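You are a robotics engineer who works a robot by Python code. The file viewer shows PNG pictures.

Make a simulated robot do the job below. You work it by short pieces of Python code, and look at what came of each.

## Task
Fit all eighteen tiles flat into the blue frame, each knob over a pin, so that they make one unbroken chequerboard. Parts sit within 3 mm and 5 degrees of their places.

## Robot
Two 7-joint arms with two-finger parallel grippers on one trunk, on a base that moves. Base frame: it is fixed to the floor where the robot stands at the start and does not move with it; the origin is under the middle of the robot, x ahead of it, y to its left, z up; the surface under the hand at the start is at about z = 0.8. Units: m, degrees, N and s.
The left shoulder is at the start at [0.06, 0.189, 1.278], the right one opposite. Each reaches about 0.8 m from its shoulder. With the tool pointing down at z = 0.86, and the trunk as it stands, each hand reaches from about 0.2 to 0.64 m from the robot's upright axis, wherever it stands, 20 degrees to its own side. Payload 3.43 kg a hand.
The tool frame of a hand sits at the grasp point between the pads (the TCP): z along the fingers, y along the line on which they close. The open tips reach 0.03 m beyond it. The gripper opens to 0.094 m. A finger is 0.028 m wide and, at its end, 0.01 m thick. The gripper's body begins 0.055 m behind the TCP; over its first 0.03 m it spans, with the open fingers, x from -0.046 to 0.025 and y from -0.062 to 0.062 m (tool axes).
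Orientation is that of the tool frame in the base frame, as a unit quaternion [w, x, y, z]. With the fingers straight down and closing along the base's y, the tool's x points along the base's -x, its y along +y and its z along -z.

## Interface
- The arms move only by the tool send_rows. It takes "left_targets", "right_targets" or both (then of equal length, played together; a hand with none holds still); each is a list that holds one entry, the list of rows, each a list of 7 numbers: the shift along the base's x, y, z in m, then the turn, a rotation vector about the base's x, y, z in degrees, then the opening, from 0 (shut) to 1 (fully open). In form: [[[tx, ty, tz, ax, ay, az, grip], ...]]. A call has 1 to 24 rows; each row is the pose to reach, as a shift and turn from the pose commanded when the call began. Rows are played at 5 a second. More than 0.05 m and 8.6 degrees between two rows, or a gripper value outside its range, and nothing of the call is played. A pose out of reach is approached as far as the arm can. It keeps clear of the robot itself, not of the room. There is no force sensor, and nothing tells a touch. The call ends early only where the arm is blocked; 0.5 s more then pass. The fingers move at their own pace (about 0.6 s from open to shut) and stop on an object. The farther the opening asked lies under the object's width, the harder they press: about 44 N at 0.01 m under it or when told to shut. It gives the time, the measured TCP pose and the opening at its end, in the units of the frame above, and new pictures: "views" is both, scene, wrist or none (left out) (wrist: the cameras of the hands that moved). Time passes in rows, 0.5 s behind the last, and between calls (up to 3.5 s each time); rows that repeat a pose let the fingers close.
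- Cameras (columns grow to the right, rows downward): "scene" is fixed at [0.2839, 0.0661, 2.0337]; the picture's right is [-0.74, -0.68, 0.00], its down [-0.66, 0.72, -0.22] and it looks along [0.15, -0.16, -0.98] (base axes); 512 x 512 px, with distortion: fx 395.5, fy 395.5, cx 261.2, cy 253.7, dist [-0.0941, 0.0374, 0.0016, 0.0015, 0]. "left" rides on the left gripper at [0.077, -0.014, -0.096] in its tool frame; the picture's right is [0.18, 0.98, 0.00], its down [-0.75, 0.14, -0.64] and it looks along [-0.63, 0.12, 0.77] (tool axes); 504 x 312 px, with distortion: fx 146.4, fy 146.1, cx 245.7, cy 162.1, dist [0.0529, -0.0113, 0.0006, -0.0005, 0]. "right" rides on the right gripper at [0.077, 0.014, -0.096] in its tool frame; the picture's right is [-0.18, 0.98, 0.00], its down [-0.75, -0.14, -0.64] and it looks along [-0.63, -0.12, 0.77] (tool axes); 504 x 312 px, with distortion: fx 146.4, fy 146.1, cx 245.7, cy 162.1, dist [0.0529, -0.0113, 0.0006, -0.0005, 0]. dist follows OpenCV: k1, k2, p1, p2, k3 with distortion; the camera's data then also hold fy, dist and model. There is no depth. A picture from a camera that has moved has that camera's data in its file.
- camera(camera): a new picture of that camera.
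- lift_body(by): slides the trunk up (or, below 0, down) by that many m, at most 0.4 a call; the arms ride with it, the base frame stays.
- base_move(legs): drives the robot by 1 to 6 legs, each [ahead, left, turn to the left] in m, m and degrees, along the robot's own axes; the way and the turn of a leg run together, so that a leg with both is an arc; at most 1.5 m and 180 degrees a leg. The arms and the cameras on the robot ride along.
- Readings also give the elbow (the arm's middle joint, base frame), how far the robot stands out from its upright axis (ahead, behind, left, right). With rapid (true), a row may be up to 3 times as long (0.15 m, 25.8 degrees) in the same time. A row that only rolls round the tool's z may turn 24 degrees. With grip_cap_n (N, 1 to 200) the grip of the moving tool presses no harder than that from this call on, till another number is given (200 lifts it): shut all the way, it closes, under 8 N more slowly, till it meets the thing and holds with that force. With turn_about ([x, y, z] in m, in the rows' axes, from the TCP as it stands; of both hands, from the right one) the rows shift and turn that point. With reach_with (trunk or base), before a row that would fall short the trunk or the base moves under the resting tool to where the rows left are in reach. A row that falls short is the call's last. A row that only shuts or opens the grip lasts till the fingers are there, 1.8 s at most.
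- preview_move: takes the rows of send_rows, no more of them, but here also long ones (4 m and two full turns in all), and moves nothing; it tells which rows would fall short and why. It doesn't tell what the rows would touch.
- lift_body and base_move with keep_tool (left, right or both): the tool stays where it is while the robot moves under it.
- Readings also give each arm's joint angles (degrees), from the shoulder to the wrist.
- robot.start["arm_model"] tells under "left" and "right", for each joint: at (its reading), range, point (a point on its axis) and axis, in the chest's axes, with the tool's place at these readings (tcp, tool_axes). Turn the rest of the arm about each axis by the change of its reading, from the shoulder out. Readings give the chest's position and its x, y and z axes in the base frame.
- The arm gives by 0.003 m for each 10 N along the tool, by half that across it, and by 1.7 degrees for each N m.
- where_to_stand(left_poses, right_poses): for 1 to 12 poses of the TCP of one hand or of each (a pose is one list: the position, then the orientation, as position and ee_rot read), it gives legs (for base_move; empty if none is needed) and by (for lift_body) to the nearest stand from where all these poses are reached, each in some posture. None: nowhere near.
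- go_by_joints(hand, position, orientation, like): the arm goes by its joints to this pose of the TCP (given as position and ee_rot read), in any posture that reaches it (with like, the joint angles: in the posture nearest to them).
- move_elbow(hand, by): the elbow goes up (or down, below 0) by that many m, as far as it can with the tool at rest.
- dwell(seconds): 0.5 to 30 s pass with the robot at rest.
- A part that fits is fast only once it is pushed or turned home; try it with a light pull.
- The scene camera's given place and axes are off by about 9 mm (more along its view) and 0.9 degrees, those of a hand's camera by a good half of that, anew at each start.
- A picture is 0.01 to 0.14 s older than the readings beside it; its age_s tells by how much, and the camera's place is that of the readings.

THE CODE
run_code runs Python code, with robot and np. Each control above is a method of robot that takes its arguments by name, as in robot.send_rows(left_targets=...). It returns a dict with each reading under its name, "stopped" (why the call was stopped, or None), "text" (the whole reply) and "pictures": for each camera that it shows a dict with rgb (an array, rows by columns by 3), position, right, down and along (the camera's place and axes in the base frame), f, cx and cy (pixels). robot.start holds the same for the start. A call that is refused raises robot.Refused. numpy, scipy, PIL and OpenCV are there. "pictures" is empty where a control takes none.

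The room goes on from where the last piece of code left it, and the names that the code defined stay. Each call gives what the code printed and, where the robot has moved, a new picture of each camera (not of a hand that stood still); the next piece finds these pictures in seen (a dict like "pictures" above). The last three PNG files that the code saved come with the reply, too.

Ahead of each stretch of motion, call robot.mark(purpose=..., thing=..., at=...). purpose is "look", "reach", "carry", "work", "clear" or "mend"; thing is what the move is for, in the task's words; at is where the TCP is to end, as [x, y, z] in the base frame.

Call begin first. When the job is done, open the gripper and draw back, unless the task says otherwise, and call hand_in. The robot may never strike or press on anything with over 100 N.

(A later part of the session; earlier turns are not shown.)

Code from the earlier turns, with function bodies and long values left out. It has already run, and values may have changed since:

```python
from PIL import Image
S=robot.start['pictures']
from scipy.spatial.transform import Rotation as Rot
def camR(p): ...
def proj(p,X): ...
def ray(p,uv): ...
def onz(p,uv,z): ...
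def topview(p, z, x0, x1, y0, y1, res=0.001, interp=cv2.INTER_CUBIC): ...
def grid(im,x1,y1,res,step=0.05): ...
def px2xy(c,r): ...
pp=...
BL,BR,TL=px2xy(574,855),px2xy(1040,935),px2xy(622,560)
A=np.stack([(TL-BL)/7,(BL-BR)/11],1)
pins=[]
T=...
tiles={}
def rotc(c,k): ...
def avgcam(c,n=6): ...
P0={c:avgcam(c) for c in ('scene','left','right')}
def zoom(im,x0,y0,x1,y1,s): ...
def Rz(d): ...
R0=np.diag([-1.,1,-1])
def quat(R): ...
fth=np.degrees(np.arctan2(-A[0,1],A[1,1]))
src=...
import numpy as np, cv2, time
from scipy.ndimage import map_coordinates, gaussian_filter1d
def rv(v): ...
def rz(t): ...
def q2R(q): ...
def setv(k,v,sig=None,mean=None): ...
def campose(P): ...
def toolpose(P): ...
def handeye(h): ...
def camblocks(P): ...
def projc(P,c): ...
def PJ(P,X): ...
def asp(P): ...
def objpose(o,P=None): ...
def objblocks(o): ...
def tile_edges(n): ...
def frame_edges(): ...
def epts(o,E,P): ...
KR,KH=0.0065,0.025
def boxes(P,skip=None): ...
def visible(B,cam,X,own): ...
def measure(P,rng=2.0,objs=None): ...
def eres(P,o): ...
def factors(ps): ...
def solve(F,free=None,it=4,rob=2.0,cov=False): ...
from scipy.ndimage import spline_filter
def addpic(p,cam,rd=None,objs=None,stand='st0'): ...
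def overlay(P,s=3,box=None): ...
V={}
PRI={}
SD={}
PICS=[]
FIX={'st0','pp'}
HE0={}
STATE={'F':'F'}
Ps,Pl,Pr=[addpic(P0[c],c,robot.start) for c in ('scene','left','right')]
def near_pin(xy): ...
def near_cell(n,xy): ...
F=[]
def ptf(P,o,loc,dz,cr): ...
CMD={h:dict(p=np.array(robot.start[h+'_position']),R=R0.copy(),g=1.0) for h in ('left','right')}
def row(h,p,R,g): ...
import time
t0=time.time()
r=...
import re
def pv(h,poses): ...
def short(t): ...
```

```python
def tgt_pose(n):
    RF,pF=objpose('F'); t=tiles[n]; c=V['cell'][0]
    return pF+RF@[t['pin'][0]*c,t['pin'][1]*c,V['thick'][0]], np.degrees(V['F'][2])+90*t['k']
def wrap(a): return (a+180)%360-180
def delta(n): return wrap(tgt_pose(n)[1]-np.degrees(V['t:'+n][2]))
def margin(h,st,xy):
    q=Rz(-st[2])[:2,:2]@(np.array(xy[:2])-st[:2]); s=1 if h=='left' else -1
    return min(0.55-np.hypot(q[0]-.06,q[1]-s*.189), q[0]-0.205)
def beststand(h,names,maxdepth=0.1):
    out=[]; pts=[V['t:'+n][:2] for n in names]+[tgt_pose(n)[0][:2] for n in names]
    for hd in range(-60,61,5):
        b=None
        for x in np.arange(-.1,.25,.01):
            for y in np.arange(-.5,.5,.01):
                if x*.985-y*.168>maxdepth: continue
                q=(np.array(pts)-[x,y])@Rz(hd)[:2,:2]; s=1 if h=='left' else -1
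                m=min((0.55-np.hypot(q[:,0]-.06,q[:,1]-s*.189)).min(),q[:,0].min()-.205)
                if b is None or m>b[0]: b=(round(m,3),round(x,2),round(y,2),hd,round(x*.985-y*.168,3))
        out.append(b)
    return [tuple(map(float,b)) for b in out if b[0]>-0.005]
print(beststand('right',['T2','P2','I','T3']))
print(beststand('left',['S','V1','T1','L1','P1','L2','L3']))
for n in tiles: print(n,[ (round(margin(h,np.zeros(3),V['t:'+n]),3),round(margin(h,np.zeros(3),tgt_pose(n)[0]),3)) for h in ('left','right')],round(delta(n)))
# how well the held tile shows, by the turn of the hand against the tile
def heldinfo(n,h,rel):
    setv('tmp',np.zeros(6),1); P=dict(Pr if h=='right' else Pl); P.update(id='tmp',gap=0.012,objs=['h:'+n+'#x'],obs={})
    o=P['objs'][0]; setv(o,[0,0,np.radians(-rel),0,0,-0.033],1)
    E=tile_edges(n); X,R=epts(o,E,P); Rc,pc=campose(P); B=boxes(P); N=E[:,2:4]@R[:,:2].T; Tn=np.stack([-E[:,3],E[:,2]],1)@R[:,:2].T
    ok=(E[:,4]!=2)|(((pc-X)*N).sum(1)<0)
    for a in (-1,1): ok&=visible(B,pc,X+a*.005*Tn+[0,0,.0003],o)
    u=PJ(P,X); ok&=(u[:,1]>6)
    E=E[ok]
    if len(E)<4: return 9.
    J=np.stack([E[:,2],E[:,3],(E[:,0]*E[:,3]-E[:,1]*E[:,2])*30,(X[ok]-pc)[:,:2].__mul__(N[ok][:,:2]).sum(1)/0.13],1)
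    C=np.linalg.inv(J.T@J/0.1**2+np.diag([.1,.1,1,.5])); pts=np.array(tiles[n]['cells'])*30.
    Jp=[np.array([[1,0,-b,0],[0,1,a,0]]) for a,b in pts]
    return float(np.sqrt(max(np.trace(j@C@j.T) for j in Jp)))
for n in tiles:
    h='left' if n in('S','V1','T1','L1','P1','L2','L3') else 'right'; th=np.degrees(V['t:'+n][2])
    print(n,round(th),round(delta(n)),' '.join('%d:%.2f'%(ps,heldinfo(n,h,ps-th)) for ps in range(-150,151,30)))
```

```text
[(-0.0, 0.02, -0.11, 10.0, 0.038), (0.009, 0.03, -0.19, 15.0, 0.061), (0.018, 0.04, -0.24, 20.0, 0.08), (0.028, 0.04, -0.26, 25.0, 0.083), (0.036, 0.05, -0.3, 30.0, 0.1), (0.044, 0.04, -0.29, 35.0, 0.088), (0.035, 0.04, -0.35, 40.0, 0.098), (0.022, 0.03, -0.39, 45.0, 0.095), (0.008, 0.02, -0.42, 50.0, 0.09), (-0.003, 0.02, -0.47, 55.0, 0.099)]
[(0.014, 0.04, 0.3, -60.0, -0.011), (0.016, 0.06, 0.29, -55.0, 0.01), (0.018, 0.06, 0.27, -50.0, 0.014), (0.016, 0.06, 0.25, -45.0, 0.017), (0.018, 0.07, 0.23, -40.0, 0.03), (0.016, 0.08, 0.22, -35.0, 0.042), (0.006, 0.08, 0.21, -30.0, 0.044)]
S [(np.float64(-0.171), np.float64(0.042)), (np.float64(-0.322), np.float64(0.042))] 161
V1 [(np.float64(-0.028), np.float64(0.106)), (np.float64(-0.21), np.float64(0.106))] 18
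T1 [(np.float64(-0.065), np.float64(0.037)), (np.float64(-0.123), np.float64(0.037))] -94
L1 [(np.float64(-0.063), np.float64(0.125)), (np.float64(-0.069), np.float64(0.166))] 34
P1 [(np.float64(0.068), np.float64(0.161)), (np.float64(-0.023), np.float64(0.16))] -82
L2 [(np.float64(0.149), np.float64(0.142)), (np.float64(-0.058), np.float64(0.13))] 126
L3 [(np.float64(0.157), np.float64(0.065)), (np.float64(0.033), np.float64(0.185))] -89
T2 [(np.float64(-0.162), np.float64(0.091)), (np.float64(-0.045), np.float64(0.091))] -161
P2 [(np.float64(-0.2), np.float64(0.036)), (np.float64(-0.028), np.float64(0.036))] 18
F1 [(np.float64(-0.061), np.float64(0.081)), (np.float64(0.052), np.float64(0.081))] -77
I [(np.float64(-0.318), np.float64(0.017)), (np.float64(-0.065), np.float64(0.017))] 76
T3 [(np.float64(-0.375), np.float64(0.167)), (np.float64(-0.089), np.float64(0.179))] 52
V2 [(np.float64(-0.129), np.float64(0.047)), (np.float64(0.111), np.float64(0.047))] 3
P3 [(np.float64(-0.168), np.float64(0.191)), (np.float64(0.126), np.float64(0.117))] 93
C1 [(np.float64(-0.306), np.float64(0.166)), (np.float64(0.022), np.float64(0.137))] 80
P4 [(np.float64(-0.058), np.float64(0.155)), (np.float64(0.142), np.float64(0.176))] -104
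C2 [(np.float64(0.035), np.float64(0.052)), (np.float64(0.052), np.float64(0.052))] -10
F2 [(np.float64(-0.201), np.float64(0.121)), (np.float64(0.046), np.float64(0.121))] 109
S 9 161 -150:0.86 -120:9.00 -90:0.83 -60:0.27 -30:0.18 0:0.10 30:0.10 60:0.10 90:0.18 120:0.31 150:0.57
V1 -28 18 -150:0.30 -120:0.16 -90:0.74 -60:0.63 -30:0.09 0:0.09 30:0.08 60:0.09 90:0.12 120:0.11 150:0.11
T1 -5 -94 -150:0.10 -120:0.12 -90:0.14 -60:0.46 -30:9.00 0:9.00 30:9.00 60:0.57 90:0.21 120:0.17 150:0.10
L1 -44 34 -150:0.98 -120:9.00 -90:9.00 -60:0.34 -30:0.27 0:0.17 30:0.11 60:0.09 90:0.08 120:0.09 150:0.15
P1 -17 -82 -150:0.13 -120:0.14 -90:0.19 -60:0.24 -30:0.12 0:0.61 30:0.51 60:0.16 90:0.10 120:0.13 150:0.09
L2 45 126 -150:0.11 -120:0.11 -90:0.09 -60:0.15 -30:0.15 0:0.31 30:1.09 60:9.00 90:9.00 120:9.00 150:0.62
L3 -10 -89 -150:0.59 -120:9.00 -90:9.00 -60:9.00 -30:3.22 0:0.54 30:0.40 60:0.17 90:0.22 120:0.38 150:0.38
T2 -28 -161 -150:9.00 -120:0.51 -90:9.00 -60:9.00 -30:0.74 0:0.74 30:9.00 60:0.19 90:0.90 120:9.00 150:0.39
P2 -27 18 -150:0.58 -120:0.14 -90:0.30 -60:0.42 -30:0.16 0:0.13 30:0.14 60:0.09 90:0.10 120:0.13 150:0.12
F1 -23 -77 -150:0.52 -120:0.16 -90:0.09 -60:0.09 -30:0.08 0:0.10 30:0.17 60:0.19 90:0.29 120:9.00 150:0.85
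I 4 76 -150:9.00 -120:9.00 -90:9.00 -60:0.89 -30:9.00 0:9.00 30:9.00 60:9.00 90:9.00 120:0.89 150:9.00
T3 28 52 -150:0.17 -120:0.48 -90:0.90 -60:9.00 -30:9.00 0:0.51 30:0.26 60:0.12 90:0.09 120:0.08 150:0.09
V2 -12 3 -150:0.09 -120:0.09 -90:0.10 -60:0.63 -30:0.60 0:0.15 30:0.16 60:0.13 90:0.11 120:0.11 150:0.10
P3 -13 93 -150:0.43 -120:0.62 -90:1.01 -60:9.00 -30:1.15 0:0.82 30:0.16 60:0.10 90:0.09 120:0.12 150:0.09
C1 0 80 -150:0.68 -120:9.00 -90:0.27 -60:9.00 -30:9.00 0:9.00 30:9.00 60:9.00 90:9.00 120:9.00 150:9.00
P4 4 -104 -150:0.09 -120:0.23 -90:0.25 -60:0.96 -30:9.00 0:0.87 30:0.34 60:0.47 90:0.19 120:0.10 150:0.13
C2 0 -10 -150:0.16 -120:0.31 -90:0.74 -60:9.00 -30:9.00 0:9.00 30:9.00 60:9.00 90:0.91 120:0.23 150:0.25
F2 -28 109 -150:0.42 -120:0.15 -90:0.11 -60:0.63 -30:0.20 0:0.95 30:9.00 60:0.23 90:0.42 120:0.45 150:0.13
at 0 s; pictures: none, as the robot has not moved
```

```python
src2=r'''
def psi_of(R): M=R@R0.T; return np.degrees(np.arctan2(M[1,0],M[0,0]))
def arc(p0,p1,ps0,ps1,ztop=None,up0=0.0,dn1=0.0,n=400):
    """dense path: straight up by up0, over at ztop with round corners, straight down by dn1; columns x y z psi"""
    p0=np.array(p0,float);p1=np.array(p1,float); D=np.linalg.norm((p1-p0)[:2]); e=np.r_[(p1-p0)[:2]/max(D,1e-9),0]
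    a=p0+[0,0,up0]; b=p1+[0,0,dn1]
    za=max(a[2],ztop or 0); zb=max(b[2],ztop or 0)
    A_=np.r_[a[:2],za]; B_=np.r_[b[:2],zb]; r=min(0.06,D/2)
    A2=A_+(B_-A_)*r/max(D,1e-9); B2=B_-(B_-A_)*r/max(D,1e-9)
    t=np.linspace(0,1,n//5)[:,None]; bz=lambda u,v,w:(1-t)**2*u+2*t*(1-t)*v+t*t*w
    mid=np.vstack([bz(a,A_,A2),A2+(B2-A2)*t,bz(B2,B_,b)])
    s=np.r_[0,np.cumsum(np.linalg.norm(np.diff(mid,axis=0),axis=1))]; s=s/max(s[-1],1e-9)
    return np.vstack([np.c_[p0+(a-p0)*t,np.full(len(t),ps0)],np.c_[mid,ps0+(ps1-ps0)*s],np.c_[b+(p1-b)*t,np.full(len(t),ps1)]])
def timed(path,v=0.04,w=8.0,ramp=2.5,vz=0.025,nmax=24):
    d=np.diff(path,axis=0)
    ds=np.maximum(np.hypot(np.linalg.norm(d[:,:2],axis=1)/v,np.abs(d[:,2])/vz),np.abs(d[:,3])/w)+1e-9
    s=np.r_[0,np.cumsum(ds)]; L=s[-1]; N=int(min(nmax,max(3,np.ceil(L+ramp))))
    tt=np.linspace(0,N,N*50+1); r=min(ramp,N/2); vel=np.minimum(1,np.minimum(tt,N-tt)/r); q=np.cumsum(vel); q=q/q[-1]*L
    si=q[50::50]
    return np.stack([np.interp(si,s,path[:,k]) for k in range(4)],1)
LOG=[]
def mkrows(h,W,g):
    c=CMD[h]; g=np.ones(len(W))*g
    return [[*map(float,w[:3]-c['p']),0.0,0.0,float(w[3]-c['psi']),float(np.clip(gg,0,1))] for w,gg in zip(W,g)]
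def play(h,W,g,check=True,**kw):
    rows=mkrows(h,W,g); a=np.array([[0]*6]+[r[:6] for r in rows]); d=np.diff(a,axis=0)
    if np.linalg.norm(d[:,:3],axis=1).max()>0.0498 or np.abs(d[:,5]).max()>8.55: kw['rapid']=True; print('rapid',np.linalg.norm(d[:,:3],axis=1).max(),np.abs(d[:,5]).max())
    if check and np.abs(a[-1,:2]).max()>0.02:
        t=robot.preview_move(**{h+'_targets':[rows]})['text']
        if 'every row' not in t: raise RuntimeError(t)
    r=robot.send_rows(**{h+'_targets':[rows]},**kw)
    CMD[h].update(p=np.array(W[-1][:3]),psi=float(W[-1][3]),g=rows[-1][6]); CMD[h]['R']=Rz(CMD[h]['psi'])@R0
    global RD; RD=r; LOG.append((h,dict(CMD[h]),{k:v for k,v in r.items() if k not in('pictures',)}))
    e=Rot.from_matrix(q2R(r[h+'_ee_rot'])@CMD[h]['R'].T).as_rotvec(degrees=True)
    print('t=%.1f'%r['time'],len(rows),'rows; read-cmd mm',((np.array(r[h+'_position'])-CMD[h]['p'])*1e3).round(1),'deg',e.round(2),'gap',r[h+'_finger_gap'])
    if r['stopped']: raise RuntimeError(r['text'])
    return r
STAND='st0'
def snap(h,n=3,objs=None):
    P=addpic(avgcam(h,n),h,RD,objs,STAND)
    if h!='scene': P['cmd']=dict(CMD[h])
    return P
def G(gap): return gap/0.094
'''
open('/workdir/lib2.py','w').write(src2); exec(src2)
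for h in CMD: CMD[h]['psi']=0.0
h='right'; n='F2'
p1=np.r_[V['t:'+n][:2],0.89]
W=timed(arc(CMD[h]['p'],p1,0,-90,dn1=0.02))
print(W.round(3))
robot.mark(purpose='reach',thing='F-shaped tile, by its knob',at=[float(x) for x in p1])
r=play(h,W,np.linspace(1,G(0.036),len(W)+1)[1:])
print(r['text'])
P=snap(h); Image.fromarray(zoom(P['rgb'],0,0,504,312,3)).save('a.png')
```

```text
[[  0.284  -0.469   1.045  -1.573]
 [  0.282  -0.473   1.038  -6.231]
 [  0.279  -0.479   1.027 -13.573]
 [  0.277  -0.485   1.015 -21.285]
 [  0.274  -0.49    1.003 -28.997]
 [  0.271  -0.496   0.991 -36.709]
 [  0.268  -0.502   0.98  -44.421]
 [  0.265  -0.508   0.968 -52.133]
 [  0.262  -0.514   0.956 -59.845]
 [  0.259  -0.52    0.944 -67.557]
 [  0.256  -0.526   0.932 -75.269]
 [  0.253  -0.532   0.921 -82.981]
 [  0.251  -0.538   0.909 -90.   ]
 [  0.251  -0.538   0.895 -90.   ]
 [  0.251  -0.538   0.89  -90.   ]]
t=4.0 15 rows; read-cmd mm [-2.5 -0.1  1.2] deg [ 0.08  0.08 -0.  ] gap 0.0361
time: 4.0
left_position: [0.3558, 0.3911, 1.0776]
left_ee_rot: [-0.001, 0.0, 1.0, 0.0]
left_finger_gap: 0.0941
left_joint angles: [34.5, 23.9, 22.3, 106.7, -0.1, 27.2, -34.4]
left_elbow: [0.2265, 0.3028, 1.5051]
right_position: [0.2483, -0.5377, 0.8912]
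right_ee_rot: [-0.001, 0.707, 0.707, 0.0]
right_finger_gap: 0.0361
right_joint angles: [61.7, 57.9, 24.0, 84.1, -0.2, 14.1, 28.5]
right_elbow: [0.2021, -0.4507, 1.35]
right joints allow a turn about the tool's z of: [140.0, -200.0]
trunk travel left (down, up): [-0.85, 0.14]
robot x, y, heading: [0.0007, -0.0008, -0.2]
stands out: [0.41, 0.23, 0.452, 0.589]
chest position: [0.0013, -0.0006, 1.2761]
chest axes: [[1.0, 0.0, -0.0011], [0.0, 1.0, 0.0007], [0.0011, -0.0007, 1.0]]
at 4 s; pictures: scene, right, a.png
```

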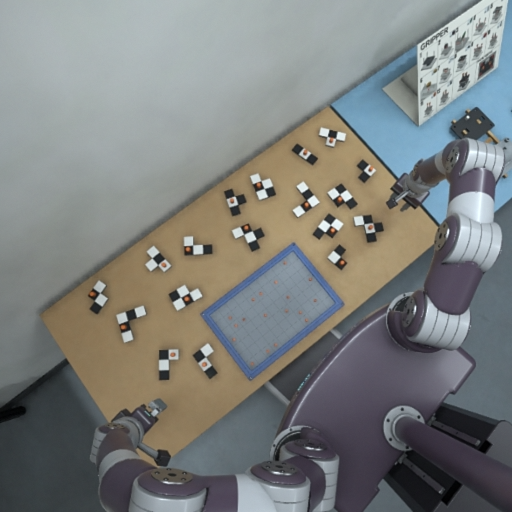

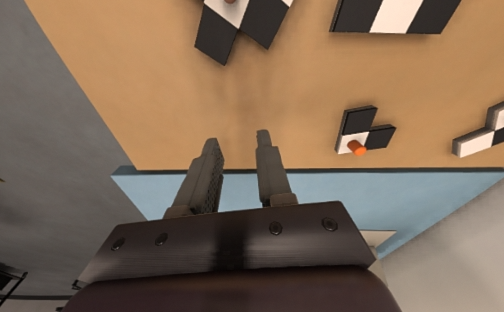

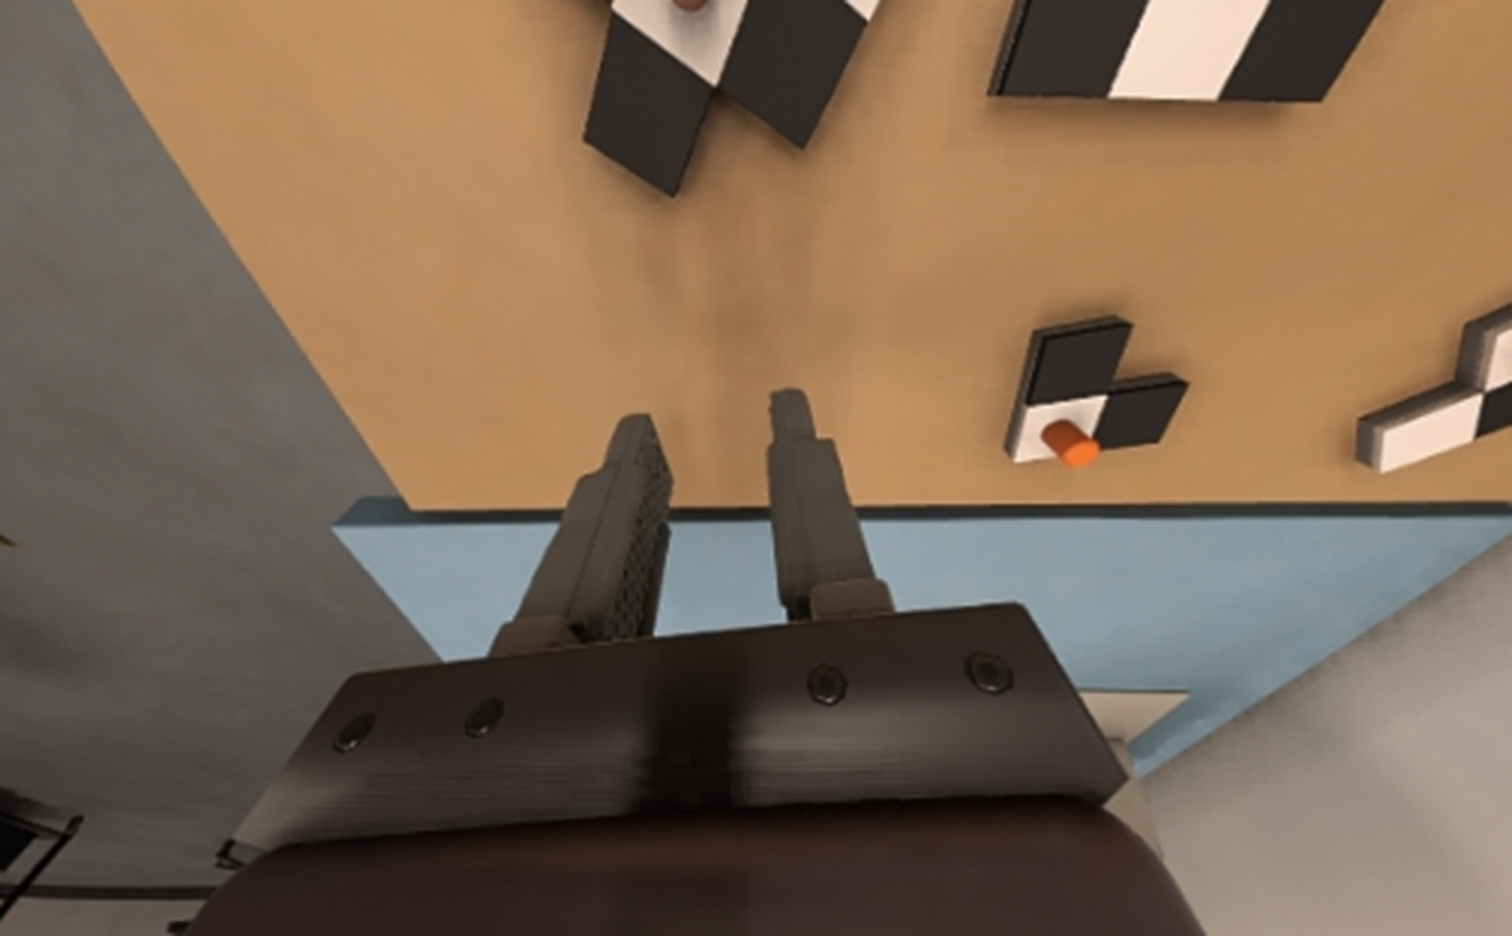

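```python
Pr1=P
sc=avgcam('scene',4); q=asp(Ps); q2=dict(q); q2['rgb']=sc['rgb']
a=grid(topview(q,0.807,0.1,0.7,-0.75,-0.15,0.0008),0.7,-0.15,0.0008); b=grid(topview(q2,0.807,0.1,0.7,-0.75,-0.15,0.0008),0.7,-0.15,0.0008)
Image.fromarray(np.hstack([a,b])).save('a.png')
d=np.abs(sc['rgbf']-P0['scene']['rgbf']).max(-1); Image.fromarray(np.clip(d*4,0,255).astype(np.uint8)).resize((768,768)).save('b.png')
```

```text
at 4 s; pictures: a.png, b.png
```

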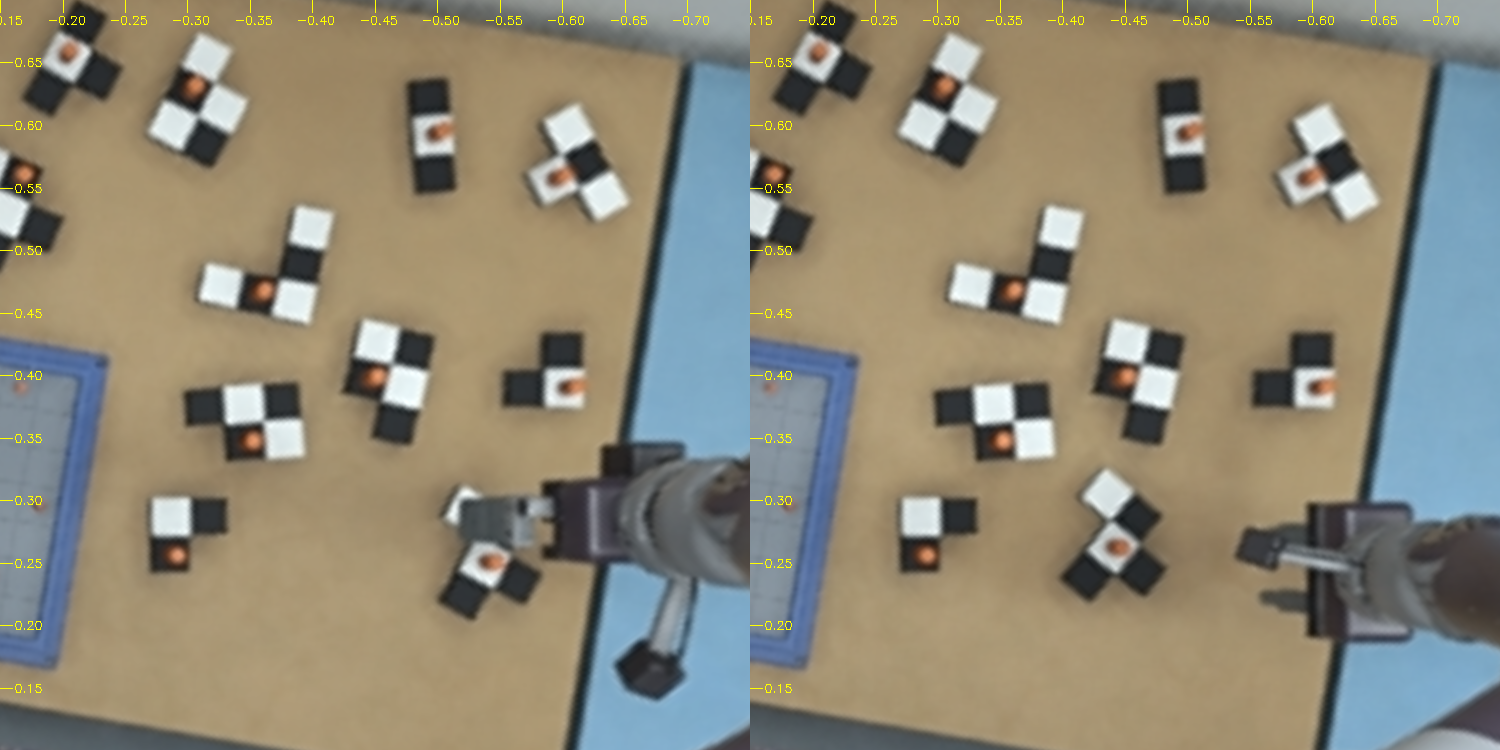

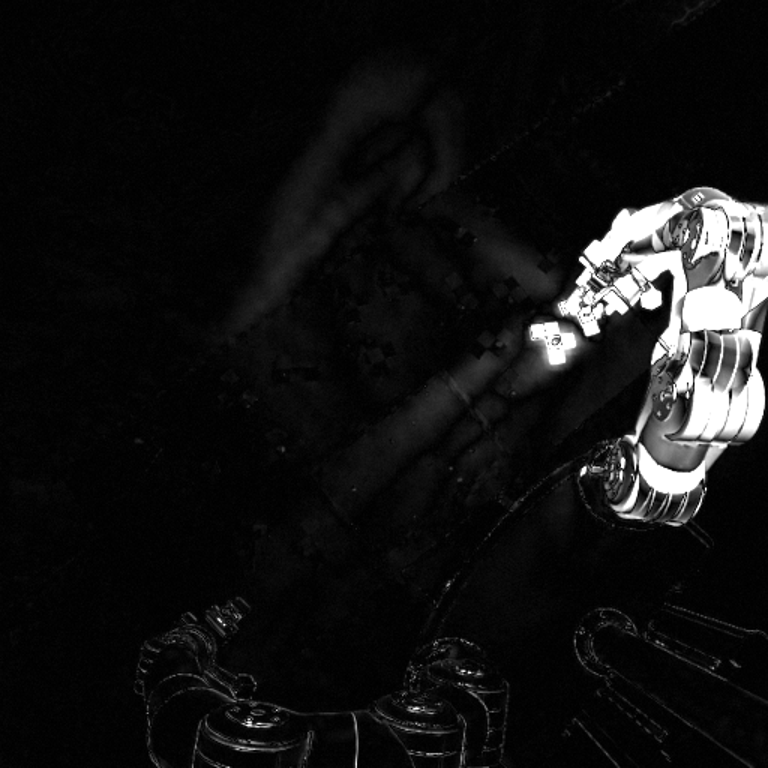

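```python
def xyq(c,r): return np.array([0.7-r*0.0008,-0.15-(c-750)*0.0008])
k=xyq(1112,550); w=xyq(1106,494); th=np.arctan2(*(w-k)[::-1])-np.pi/4
setv('t:F2#1',[*k,th],[.05,.05,.3]); STATE['F2']='t:F2#1'
Pr1['objs']=list(STATE.values()); Ps1=addpic(sc,'scene')
for rng in (2.5,1.5):
    measure(Ps1,rng); print(solve(factors([Ps1]),free={'t:F2#1'}))
for rng in (5,3,1.5):
    measure(Pr1,rng); print({o:len(v) for o,v in Pr1['obs'].items()},solve(factors(PICS),rob=4))
def show(keys):
    for k in keys: print(k,V[k],SD.get(k))
show(['he_left','he_right','sc','cell','gap','zt','zf','F','t:F2#1',Pr['id'],Pr1['id']])
im=overlay(Pr1,3)
def drawtool(im,P,s=3,box=(0,0)):
    Rt,pt=toolpose(P); g=P['gap']/2
    for sy in (-1,1):
        for seg in ([[.014,g,.03],[-.014,g,.03],[-.014,g+.01,.03],[.014,g+.01,.03],[.014,g,.03],[.014,g,-.04]],):
            X=(np.array(seg)*[1,sy,1])@Rt.T+pt; u=(PJ(P,X)-box[:2]+.5)*s-.5
            cv2.polylines(im,[(u*16).astype(np.int32)],False,(0,255,255),1,cv2.LINE_AA,4)
    return im
Image.fromarray(im).save('a.png')
bx=(160,110,320,230); Image.fromarray(drawtool(overlay(Pr1,8,bx),Pr1,8,np.array(bx))).save('b.png')
bx=(100,110,380,240); Image.fromarray(drawtool(overlay(Pr,5,bx),Pr,5,np.array(bx))).save('c.png')
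```

```text
(23, 0.45)
(23, 0.49)
{'t:T3': 8, 't:C1': 8, 't:F2#1': 4} (1370, 0.35)
{'t:T3': 8, 't:P3': 5, 't:C1': 9, 't:F2#1': 10} (1382, 0.35)
{'t:T3': 9, 't:P3': 5, 't:C1': 9, 't:F2#1': 10} (1383, 0.35)
he_left [ 0.0144  0.0033  0.0024  0.0015 -0.0022 -0.0065] [0.0023 0.0025 0.0026 0.0022 0.0024 0.002 ]
he_right [-0.0038  0.0019 -0.0007  0.0002  0.0075  0.0067] [0.0017 0.0022 0.0024 0.0006 0.0006 0.002 ]
sc [ 0.0063 -0.0076 -0.0005  0.0046  0.004   0.001 ] [0.0015 0.0015 0.0026 0.0025 0.0021 0.0033]
cell [0.03] [0.0001]
gap [0.0004] [0.0001]
zt [0.8102] [0.0022]
zf [0.8073] [0.0022]
F [ 0.206  -0.1614 -0.1691] [0.001  0.001  0.0027]
t:F2#1 [ 0.2616 -0.4339 -0.6884] [0.0006 0.0006 0.0041]
n2 [ 0.0003 -0.0001  0.0007 -0.0001  0.0001 -0.0001] [0.0015 0.0016 0.0014 0.0006 0.0006 0.0005]
n3 [ 0.0002  0.0007 -0.0012  0.0002 -0.0001 -0.0002] [0.0017 0.0015 0.0015 0.0006 0.0006 0.0005]
at 4 s; pictures: a.png, b.png, c.png
```

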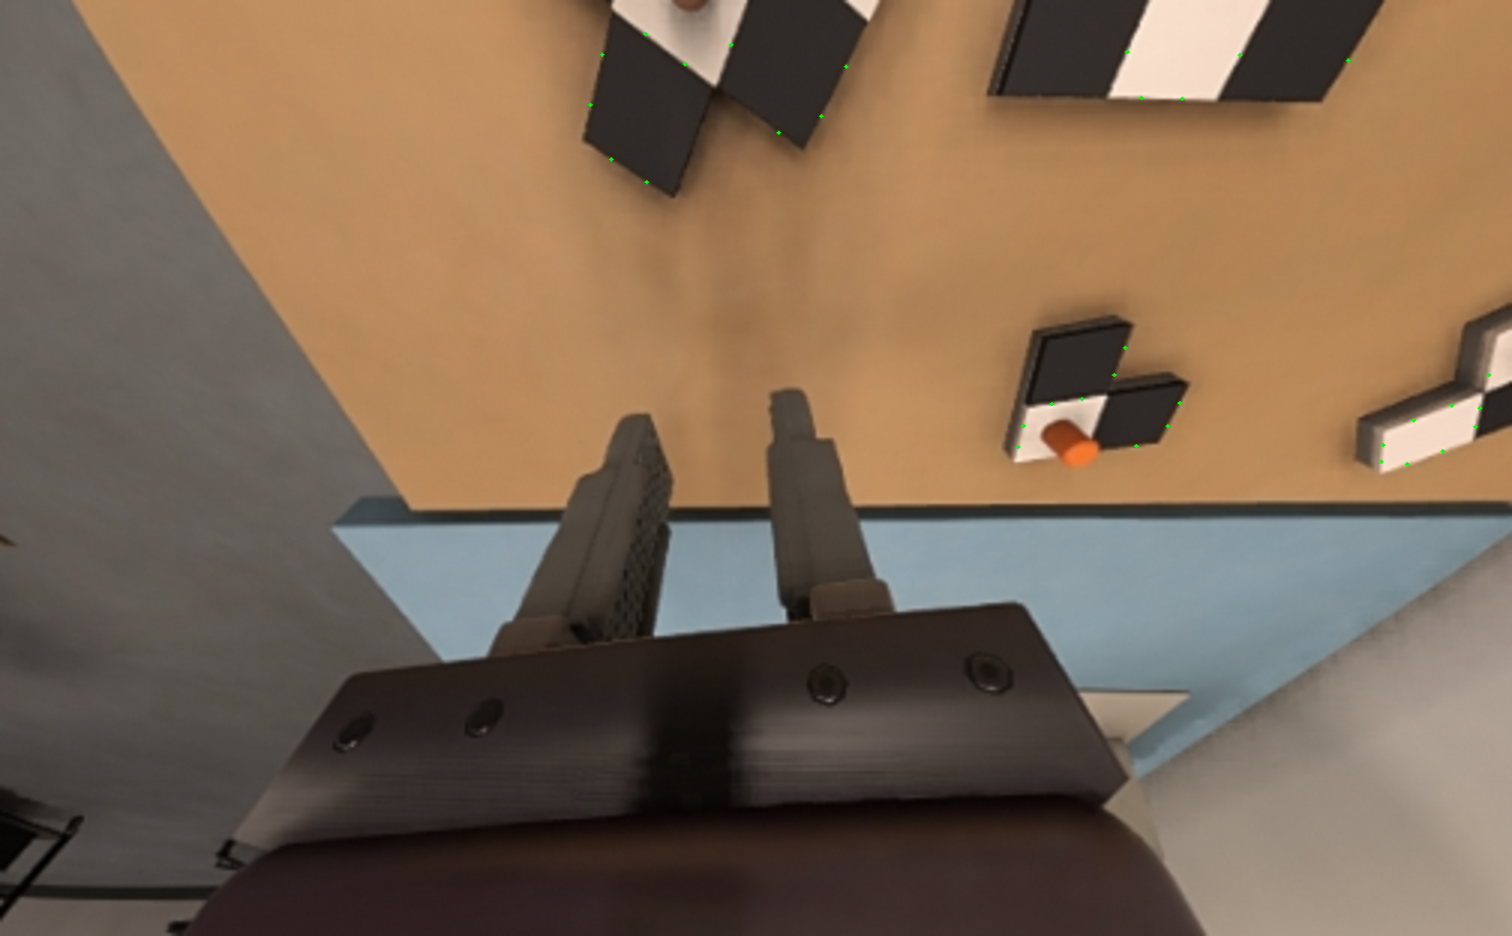

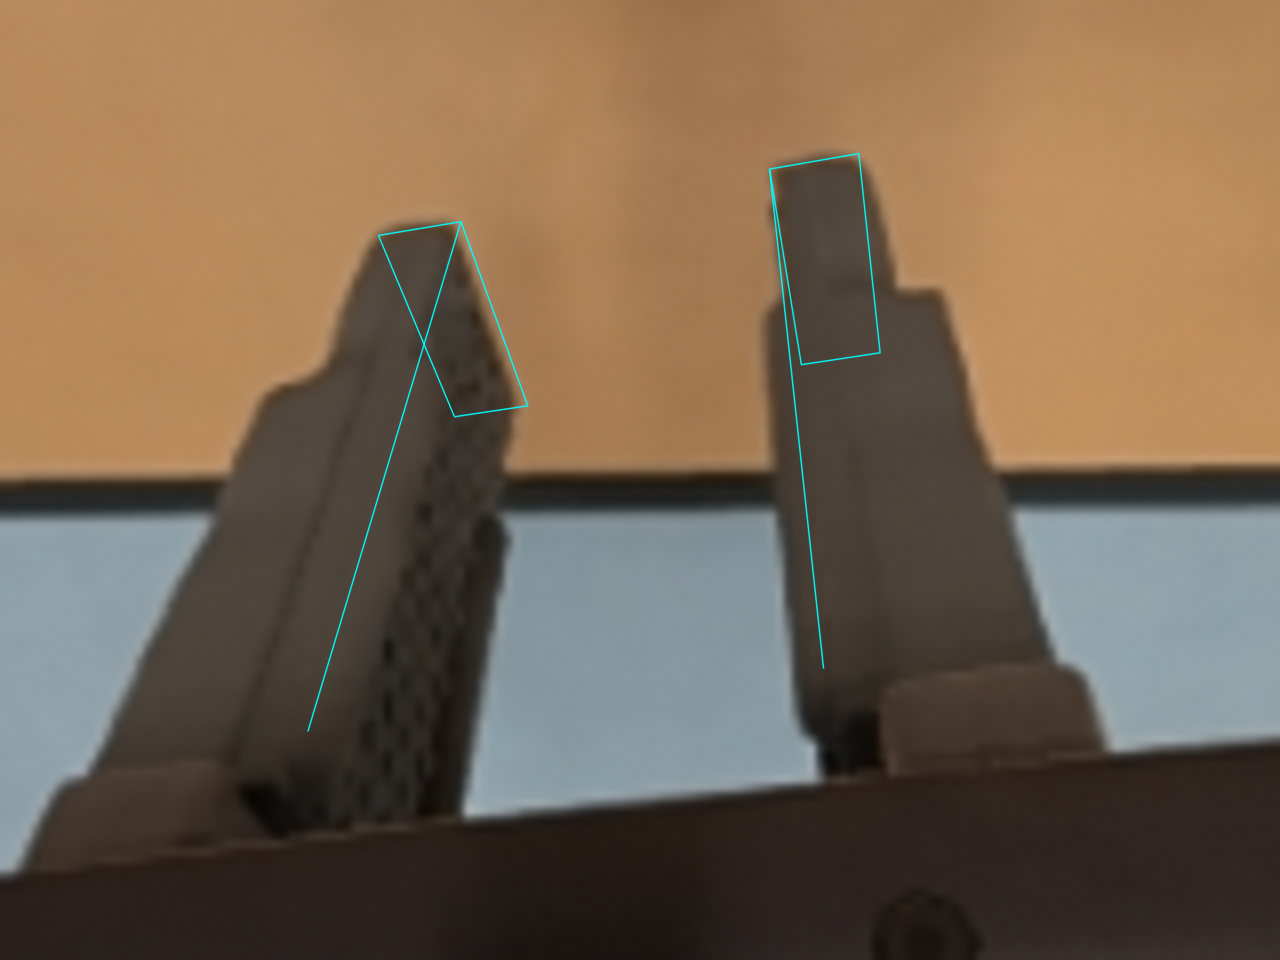

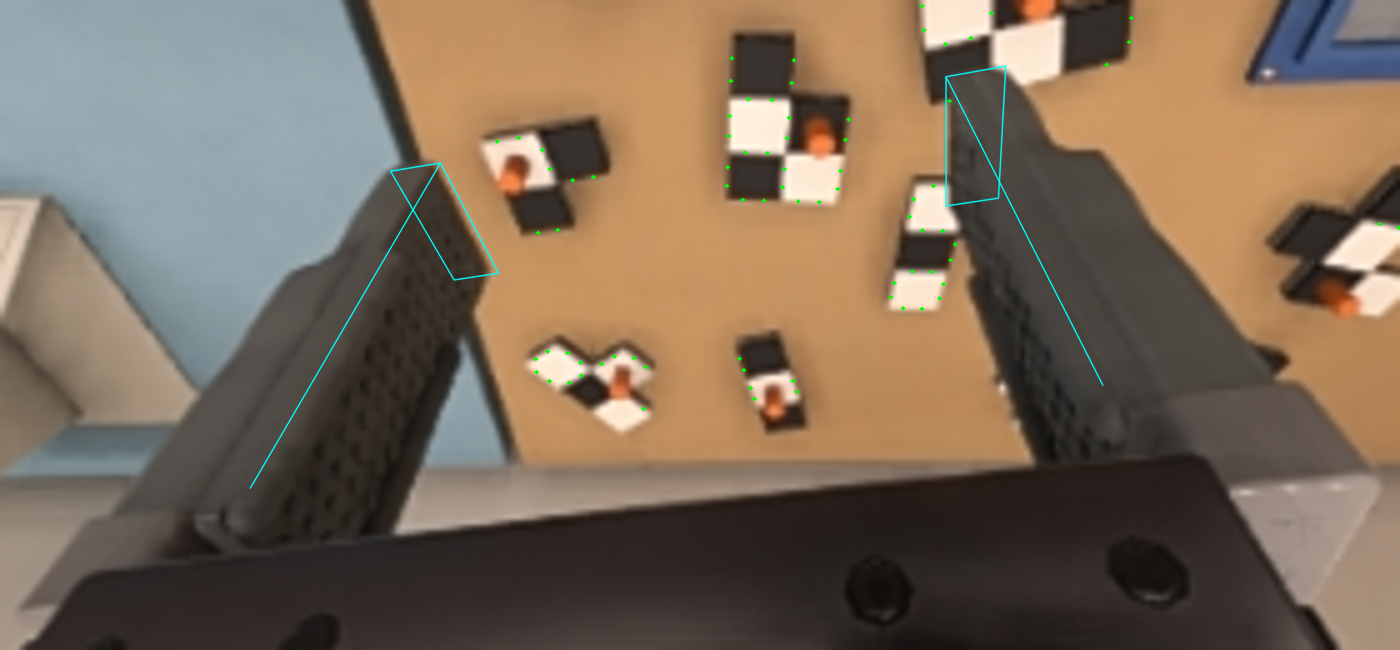

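```python
def poly(im,P,X,s,box,col=(0,255,255),closed=False):
    u=(PJ(P,X)-np.array(box[:2])+.5)*s-.5; cv2.polylines(im,[(u*16).astype(np.int32)],closed,col,1,cv2.LINE_AA,4)
def circ(r,z): a=np.linspace(0,2*np.pi,40); return np.c_[r*np.cos(a),r*np.sin(a),np.full(40,z)]
def crop(P,box,s,gam=1):
    im=zoom(P['rgb'],*box,s); return (255*(im/255.)**gam).astype(np.uint8)
def drawtile(im,P,o,s,box,zs=(0,-0.010),kn=True):
    R,p=objpose(o,P); c=V['cell'][0]; E=tile_edges(o.split('#')[0][2:]); E=E[E[:,4]>0]
    for z,col in zip(zs,((0,255,0),(0,255,255))):
        for e in E:
            m=np.r_[e[:2]*c-e[2:4]*V['gap'][0],z]; t=np.r_[-e[3],e[2],0]*0.003
            poly(im,P,np.array([m-t,m+t])@R.T+p,s,box,col)
    if kn:
        for z in (0,KH): poly(im,P,circ(KR,z)@R.T+p,s,box)
    return im
KR,KH=0.006,0.022
b1=(325,95,405,165); b2=(440,95,504,165)
a=drawtile(crop(Pr1,b1,11,.7),Pr1,'t:C1',11,b1); b=drawtile(crop(Pr1,b2,11,.7),Pr1,'t:T3',11,b2)
Image.fromarray(np.hstack([a,b])).save('a.png')
b1=(345,0,504,135); im=crop(Pr,b1,8,.8); RF,pF=objpose('F')
for a_,b_ in pins:
    for z in (0,0.004): poly(im,Pr,(circ(0.004,z)+[a_*.03,b_*.03,0])@RF.T+pF,8,b1) if a_>0 and b_<7 else 0
for z,col in ((0,(0,255,0)),(0.005,(255,255,0))):
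    t=np.linspace(0,1,30)[:,None]; poly(im,Pr,np.vstack([[.03,-.015,z]+t*[.165,0,0],[.195,-.015,z]+t*[0,.2,0]])@RF.T+pF,8,b1,col)
Image.fromarray(im).save('b.png')
```

```text
at 4 s; pictures: a.png, b.png
```

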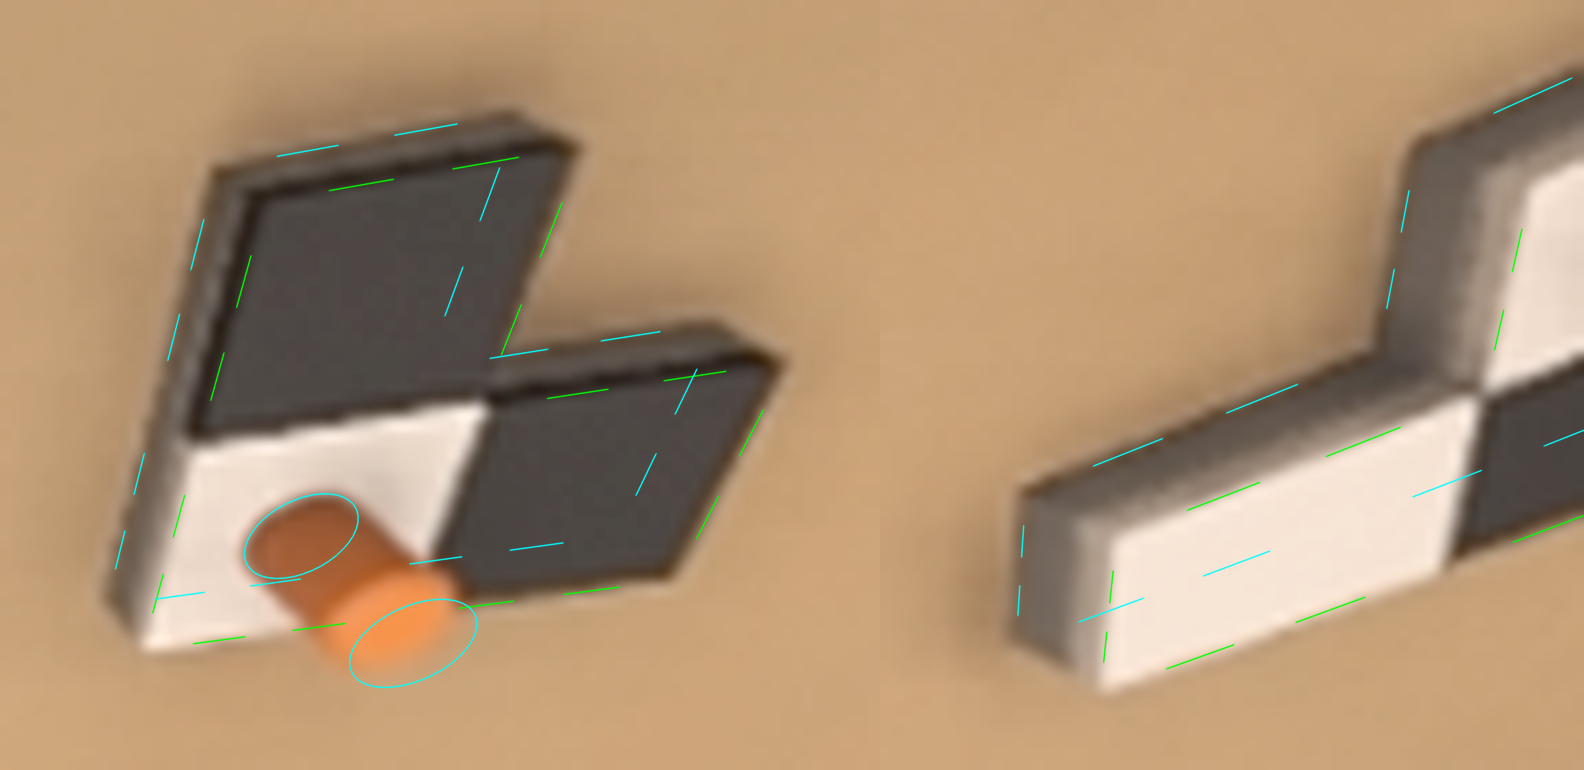

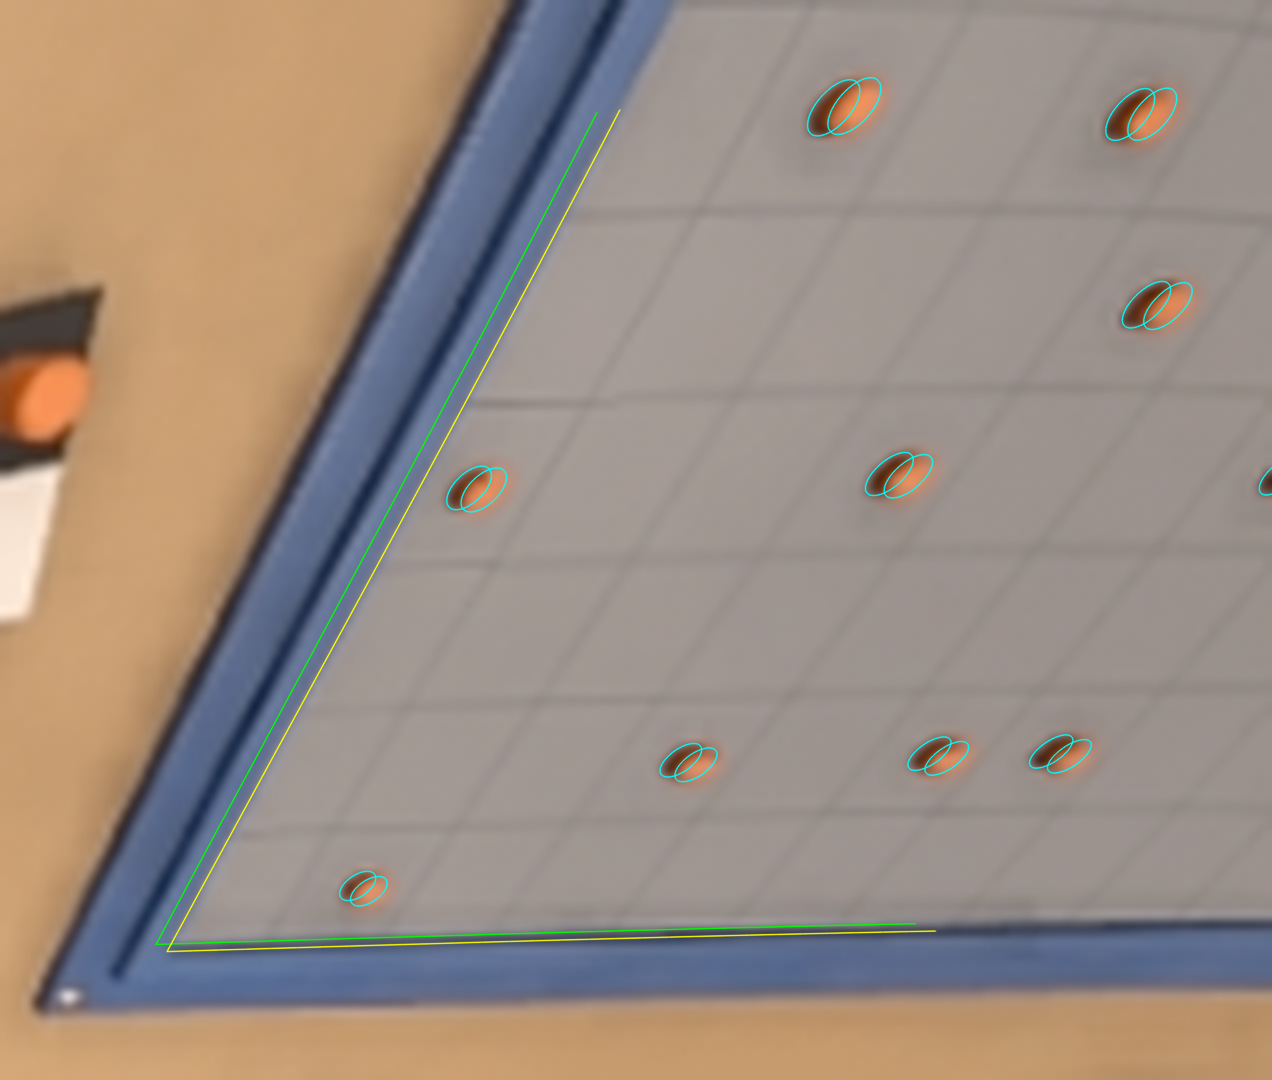

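```python
KR,KH=0.0065,0.018
setv('thick',[0.011],0.0007)
def tooloff(P):
    Rt,pt=toolpose(P); c=P['cmd']
    return pt-c['p'], Rot.from_matrix(Rt@c['R'].T).as_rotvec(degrees=True)
print(tooloff(Pr1))
OFF={'right':tooloff(Pr1)[0]}
h='right'; n='F2'
p1=np.r_[V[STATE[n]][:2],V['zt'][0]+0.034]-OFF[h]
W=timed(arc(CMD[h]['p'],p1,-90,-100,dn1=0.025,ztop=0.885),v=0.03,vz=0.015)
robot.mark(purpose='reach',thing='F-shaped tile, by its knob',at=[float(x) for x in p1])
r=play(h,W,G(0.036))
P=snap(h)
def locate(P,free=None,rngs=(3,1.5)):
    for rng in rngs:
        measure(P,rng); s=solve(factors([P]),free={P['id']}|set(free or []),rob=4 if rng>2 else 2)
    return s,{o:len(v) for o,v in P['obs'].items()}
print(locate(P)); print(tooloff(P),V[P['id']])
def intool(P,o):
    Rt,pt=toolpose(P); R,p=objpose(o,P); D=np.diag([-1.,1,-1]); return (D@Rt.T@(p-pt)), (D@Rt.T@R)
print(intool(P,STATE[n])[0])
bx=(140,50,360,230); Image.fromarray(drawtool(overlay(P,5,bx),P,5,np.array(bx))).save('b.png')
```

```text
(array([-0.0022, -0.001 ,  0.0006]), array([0.1469, 0.2049, 0.1504]))
t=6.2 9 rows; read-cmd mm [-1.7 -0.3  1.5] deg [-0.22  0.26 -0.14] gap 0.0361
((36, 0.53), {'t:T3': 4, 't:P3': 18, 't:P4': 5, 't:F2#1': 9})
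(array([-0.001 , -0.0016,  0.0006]), array([-0.0572,  0.1415,  0.124 ])) [ 0.0012 -0.0013 -0.0016  0.0003  0.     -0.0003]
[-0.0004 -0.0012 -0.034 ]
at 6 s; pictures: scene, right, b.png
```

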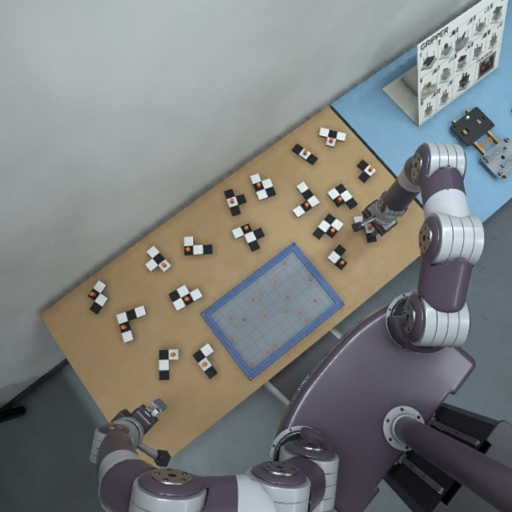

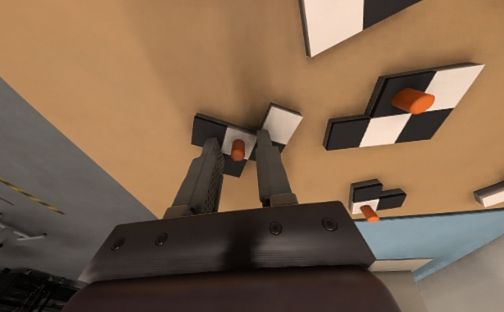

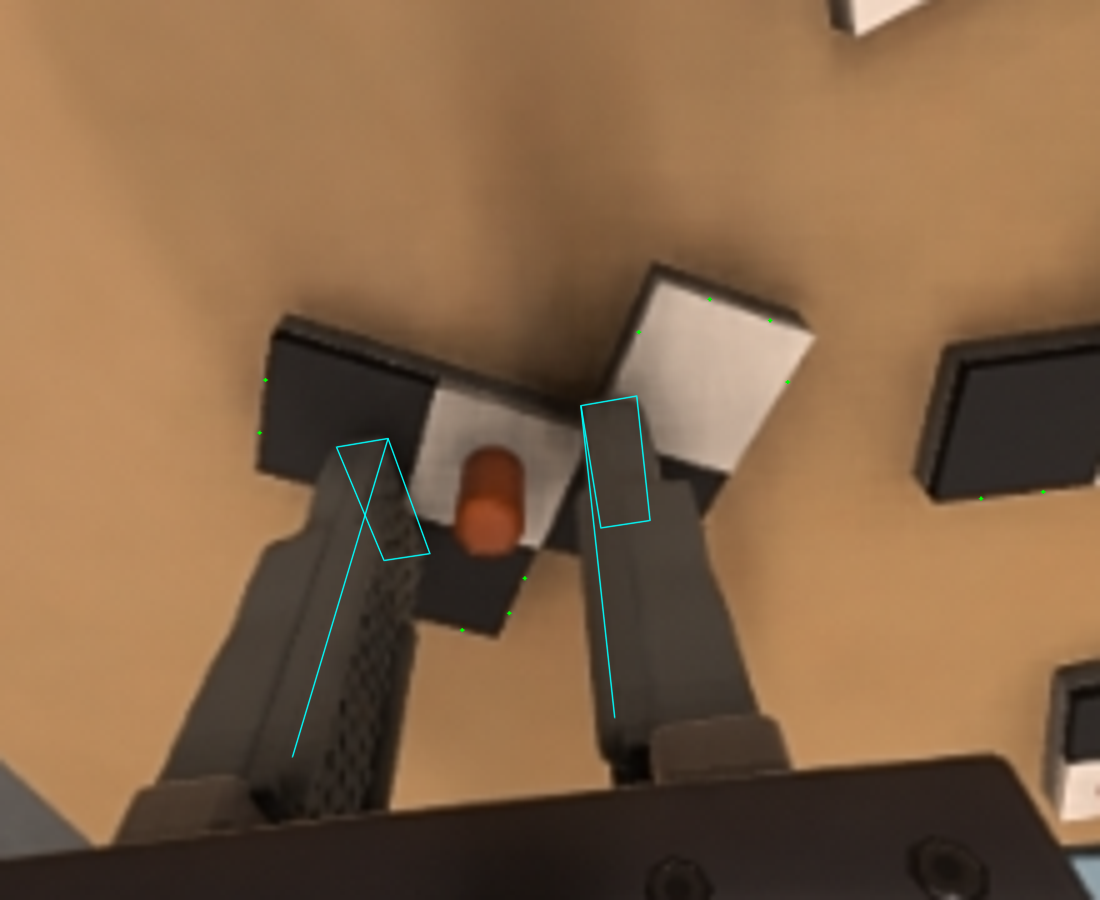

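```python
src=open('/workdir/lib1.py').read()
src=src.replace("""                E.append((*(np.array(c)+0.5*d+s*e),*d,0 if inner else (1 if white else 2)))""",
"""                E.append((*(np.array(c)+0.5*d+s*e),*d,0 if inner else (1 if white else 2)))
                if not inner: E.append((*(np.array(c)+0.5*d+s*e),*d,4))""")
src=src.replace("(((E[:,4]==1)|(E[:,4]==2))*V['gap'][0])[:,None]\n    return xy@R[:,:2].T+p,R","(((E[:,4]==1)|(E[:,4]==2))*V['gap'][0]+(E[:,4]==4)*V['gap'][1])[:,None]\n    return xy@R[:,:2].T+p-((E[:,4]==4)*V['thick'][0])[:,None]*R[:,2],R")
src=src.replace("return [o,'zt','cell','gap']","return [o,'zt','cell','gap','thick']").replace("return [o,'cell','gap']","return [o,'cell','gap','thick']")
src=src.replace("KR,KH=0.0065,0.025","KR,KH=0.0065,0.018")
src=src.replace("[c/2,c/2,th/2-0.0003],o))","[c/2-.0006,c/2-.0006,th/2-0.0003],o))")
src=src.replace("""B.append((Rt,pt+Rt@[0,s*(g+.005),0.012],[.015,.0075,.02],'g'))""","""B.append((Rt,pt+Rt@[0,s*(g+.005),0.0105],[.0145,.0063,.02],'g'))""")
src=src.replace("""B.append((Rt,pt+Rt@[0,s*(g+.011),-0.028],[.017,.0135,.032],'g'))""","""B.append((Rt,pt+Rt@[0,s*(g+.008),-0.022],[.016,.0095,.038],'g')); B.append((Rt,pt+Rt@[0,s*(g+.011),-0.05],[.018,.012,.018],'g'))""")
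src=src.replace("ok&=(E[:,4]!=2)|(away<0.02)","ok&=((E[:,4]!=2)|(away<0.0))&((E[:,4]!=4)|((away>0.25)&(P['cam']!='scene')&(o[0]=='h')))")
src=src.replace("X+a*hl*Tn+b*0.002*N+[0,0,0.0003],o)","X+a*hl*Tn+np.where(E[:,4:5]==4,abs(b),b)*0.002*N+[0,0,0.0003],None)")
src=src.replace("(1 if ty==2 else -1); thr=14","(1 if ty in(2,4) else -1); thr=9")
src=src.replace("if pr[i][j-12]<P['wl']: continue","if pr[i][j-12]<85 or pr[i][j-12]<1.25*pr[i][j+12]: continue")
src=src.replace("if pr[i][j-12]>75 or pr[i][j+12]>P['wl']+25: continue","if pr[i][j-12]>80 or pr[i][j+12]>175 or pr[i][j+12]<1.3*pr[i][j-12]: continue")
src=src.replace("(0.13 if ty==0 else 0.2))","(0.13 if ty==0 else (0.3 if ty==4 else 0.2)))")
open('/workdir/lib1.py','w').write(src); exec(src)
for c in ('left','right','scene'): setv('b_'+c,np.r_[V['b_'+c],0],[.3,.3,.3,1e-3,.3],mean=np.zeros(5))
setv('gap',[0.0004,0.0004],0.0005); setv('cell',[0.03],0.00002)
def drop(P): PICS.remove(P) if False else PICS.pop([id(q) for q in PICS].index(id(P)))
for Q in PICS: measure(Q,1.5)
print(solve(factors(PICS)))
Pg0=P
robot.mark(purpose='reach',thing='F-shaped tile, by its knob',at=[float(x) for x in CMD[h]['p']])
W=np.array([np.r_[CMD[h]['p'],CMD[h]['psi']]])
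r=play(h,W,0.0,grip_cap_n=30)
def tohand(n,P):
    p,R=intool(P,STATE[n]); e=Rot.from_matrix(R).as_euler('zyx'); o='h:'+n
    M=R@rz(-np.arctan2(R[1,0],R[0,0])); w=Rot.from_matrix(M).as_rotvec()
    setv(o,[w[0],w[1],np.arctan2(R[1,0],R[0,0]),p[0],0,p[2]],[.01,.01,.05,.002,.001,.001]); STATE[n]=o
tohand(n,Pg0); print(V['h:F2'])
P=snap(h); print(locate(P,['h:F2'])); print(V['h:F2'],SD['h:F2'],tooloff(P))
bx=(140,50,360,230); Image.fromarray(drawtool(overlay(P,5,bx),P,5,np.array(bx))).save('b.png')
```

```text
(1478, 0.36)
t=7.5 1 rows; read-cmd mm [-1.5 -0.3  1.9] deg [0.01 0.16 0.02] gap 0.0118
[ 0.0029  0.0022  1.0577 -0.0005  0.     -0.0341]
((43, 0.27), {'t:T3': 4, 't:P3': 18, 't:P4': 5, 'h:F2': 16})
[ 0.0026 -0.0013  1.0575  0.0002 -0.0004 -0.0344] [0.0061 0.0077 0.0038 0.0001 0.0001 0.0002] (array([-0.0011, -0.0016,  0.0012]), array([0.1249, 0.1583, 0.1485]))
at 8 s; pictures: scene, right, b.png
```

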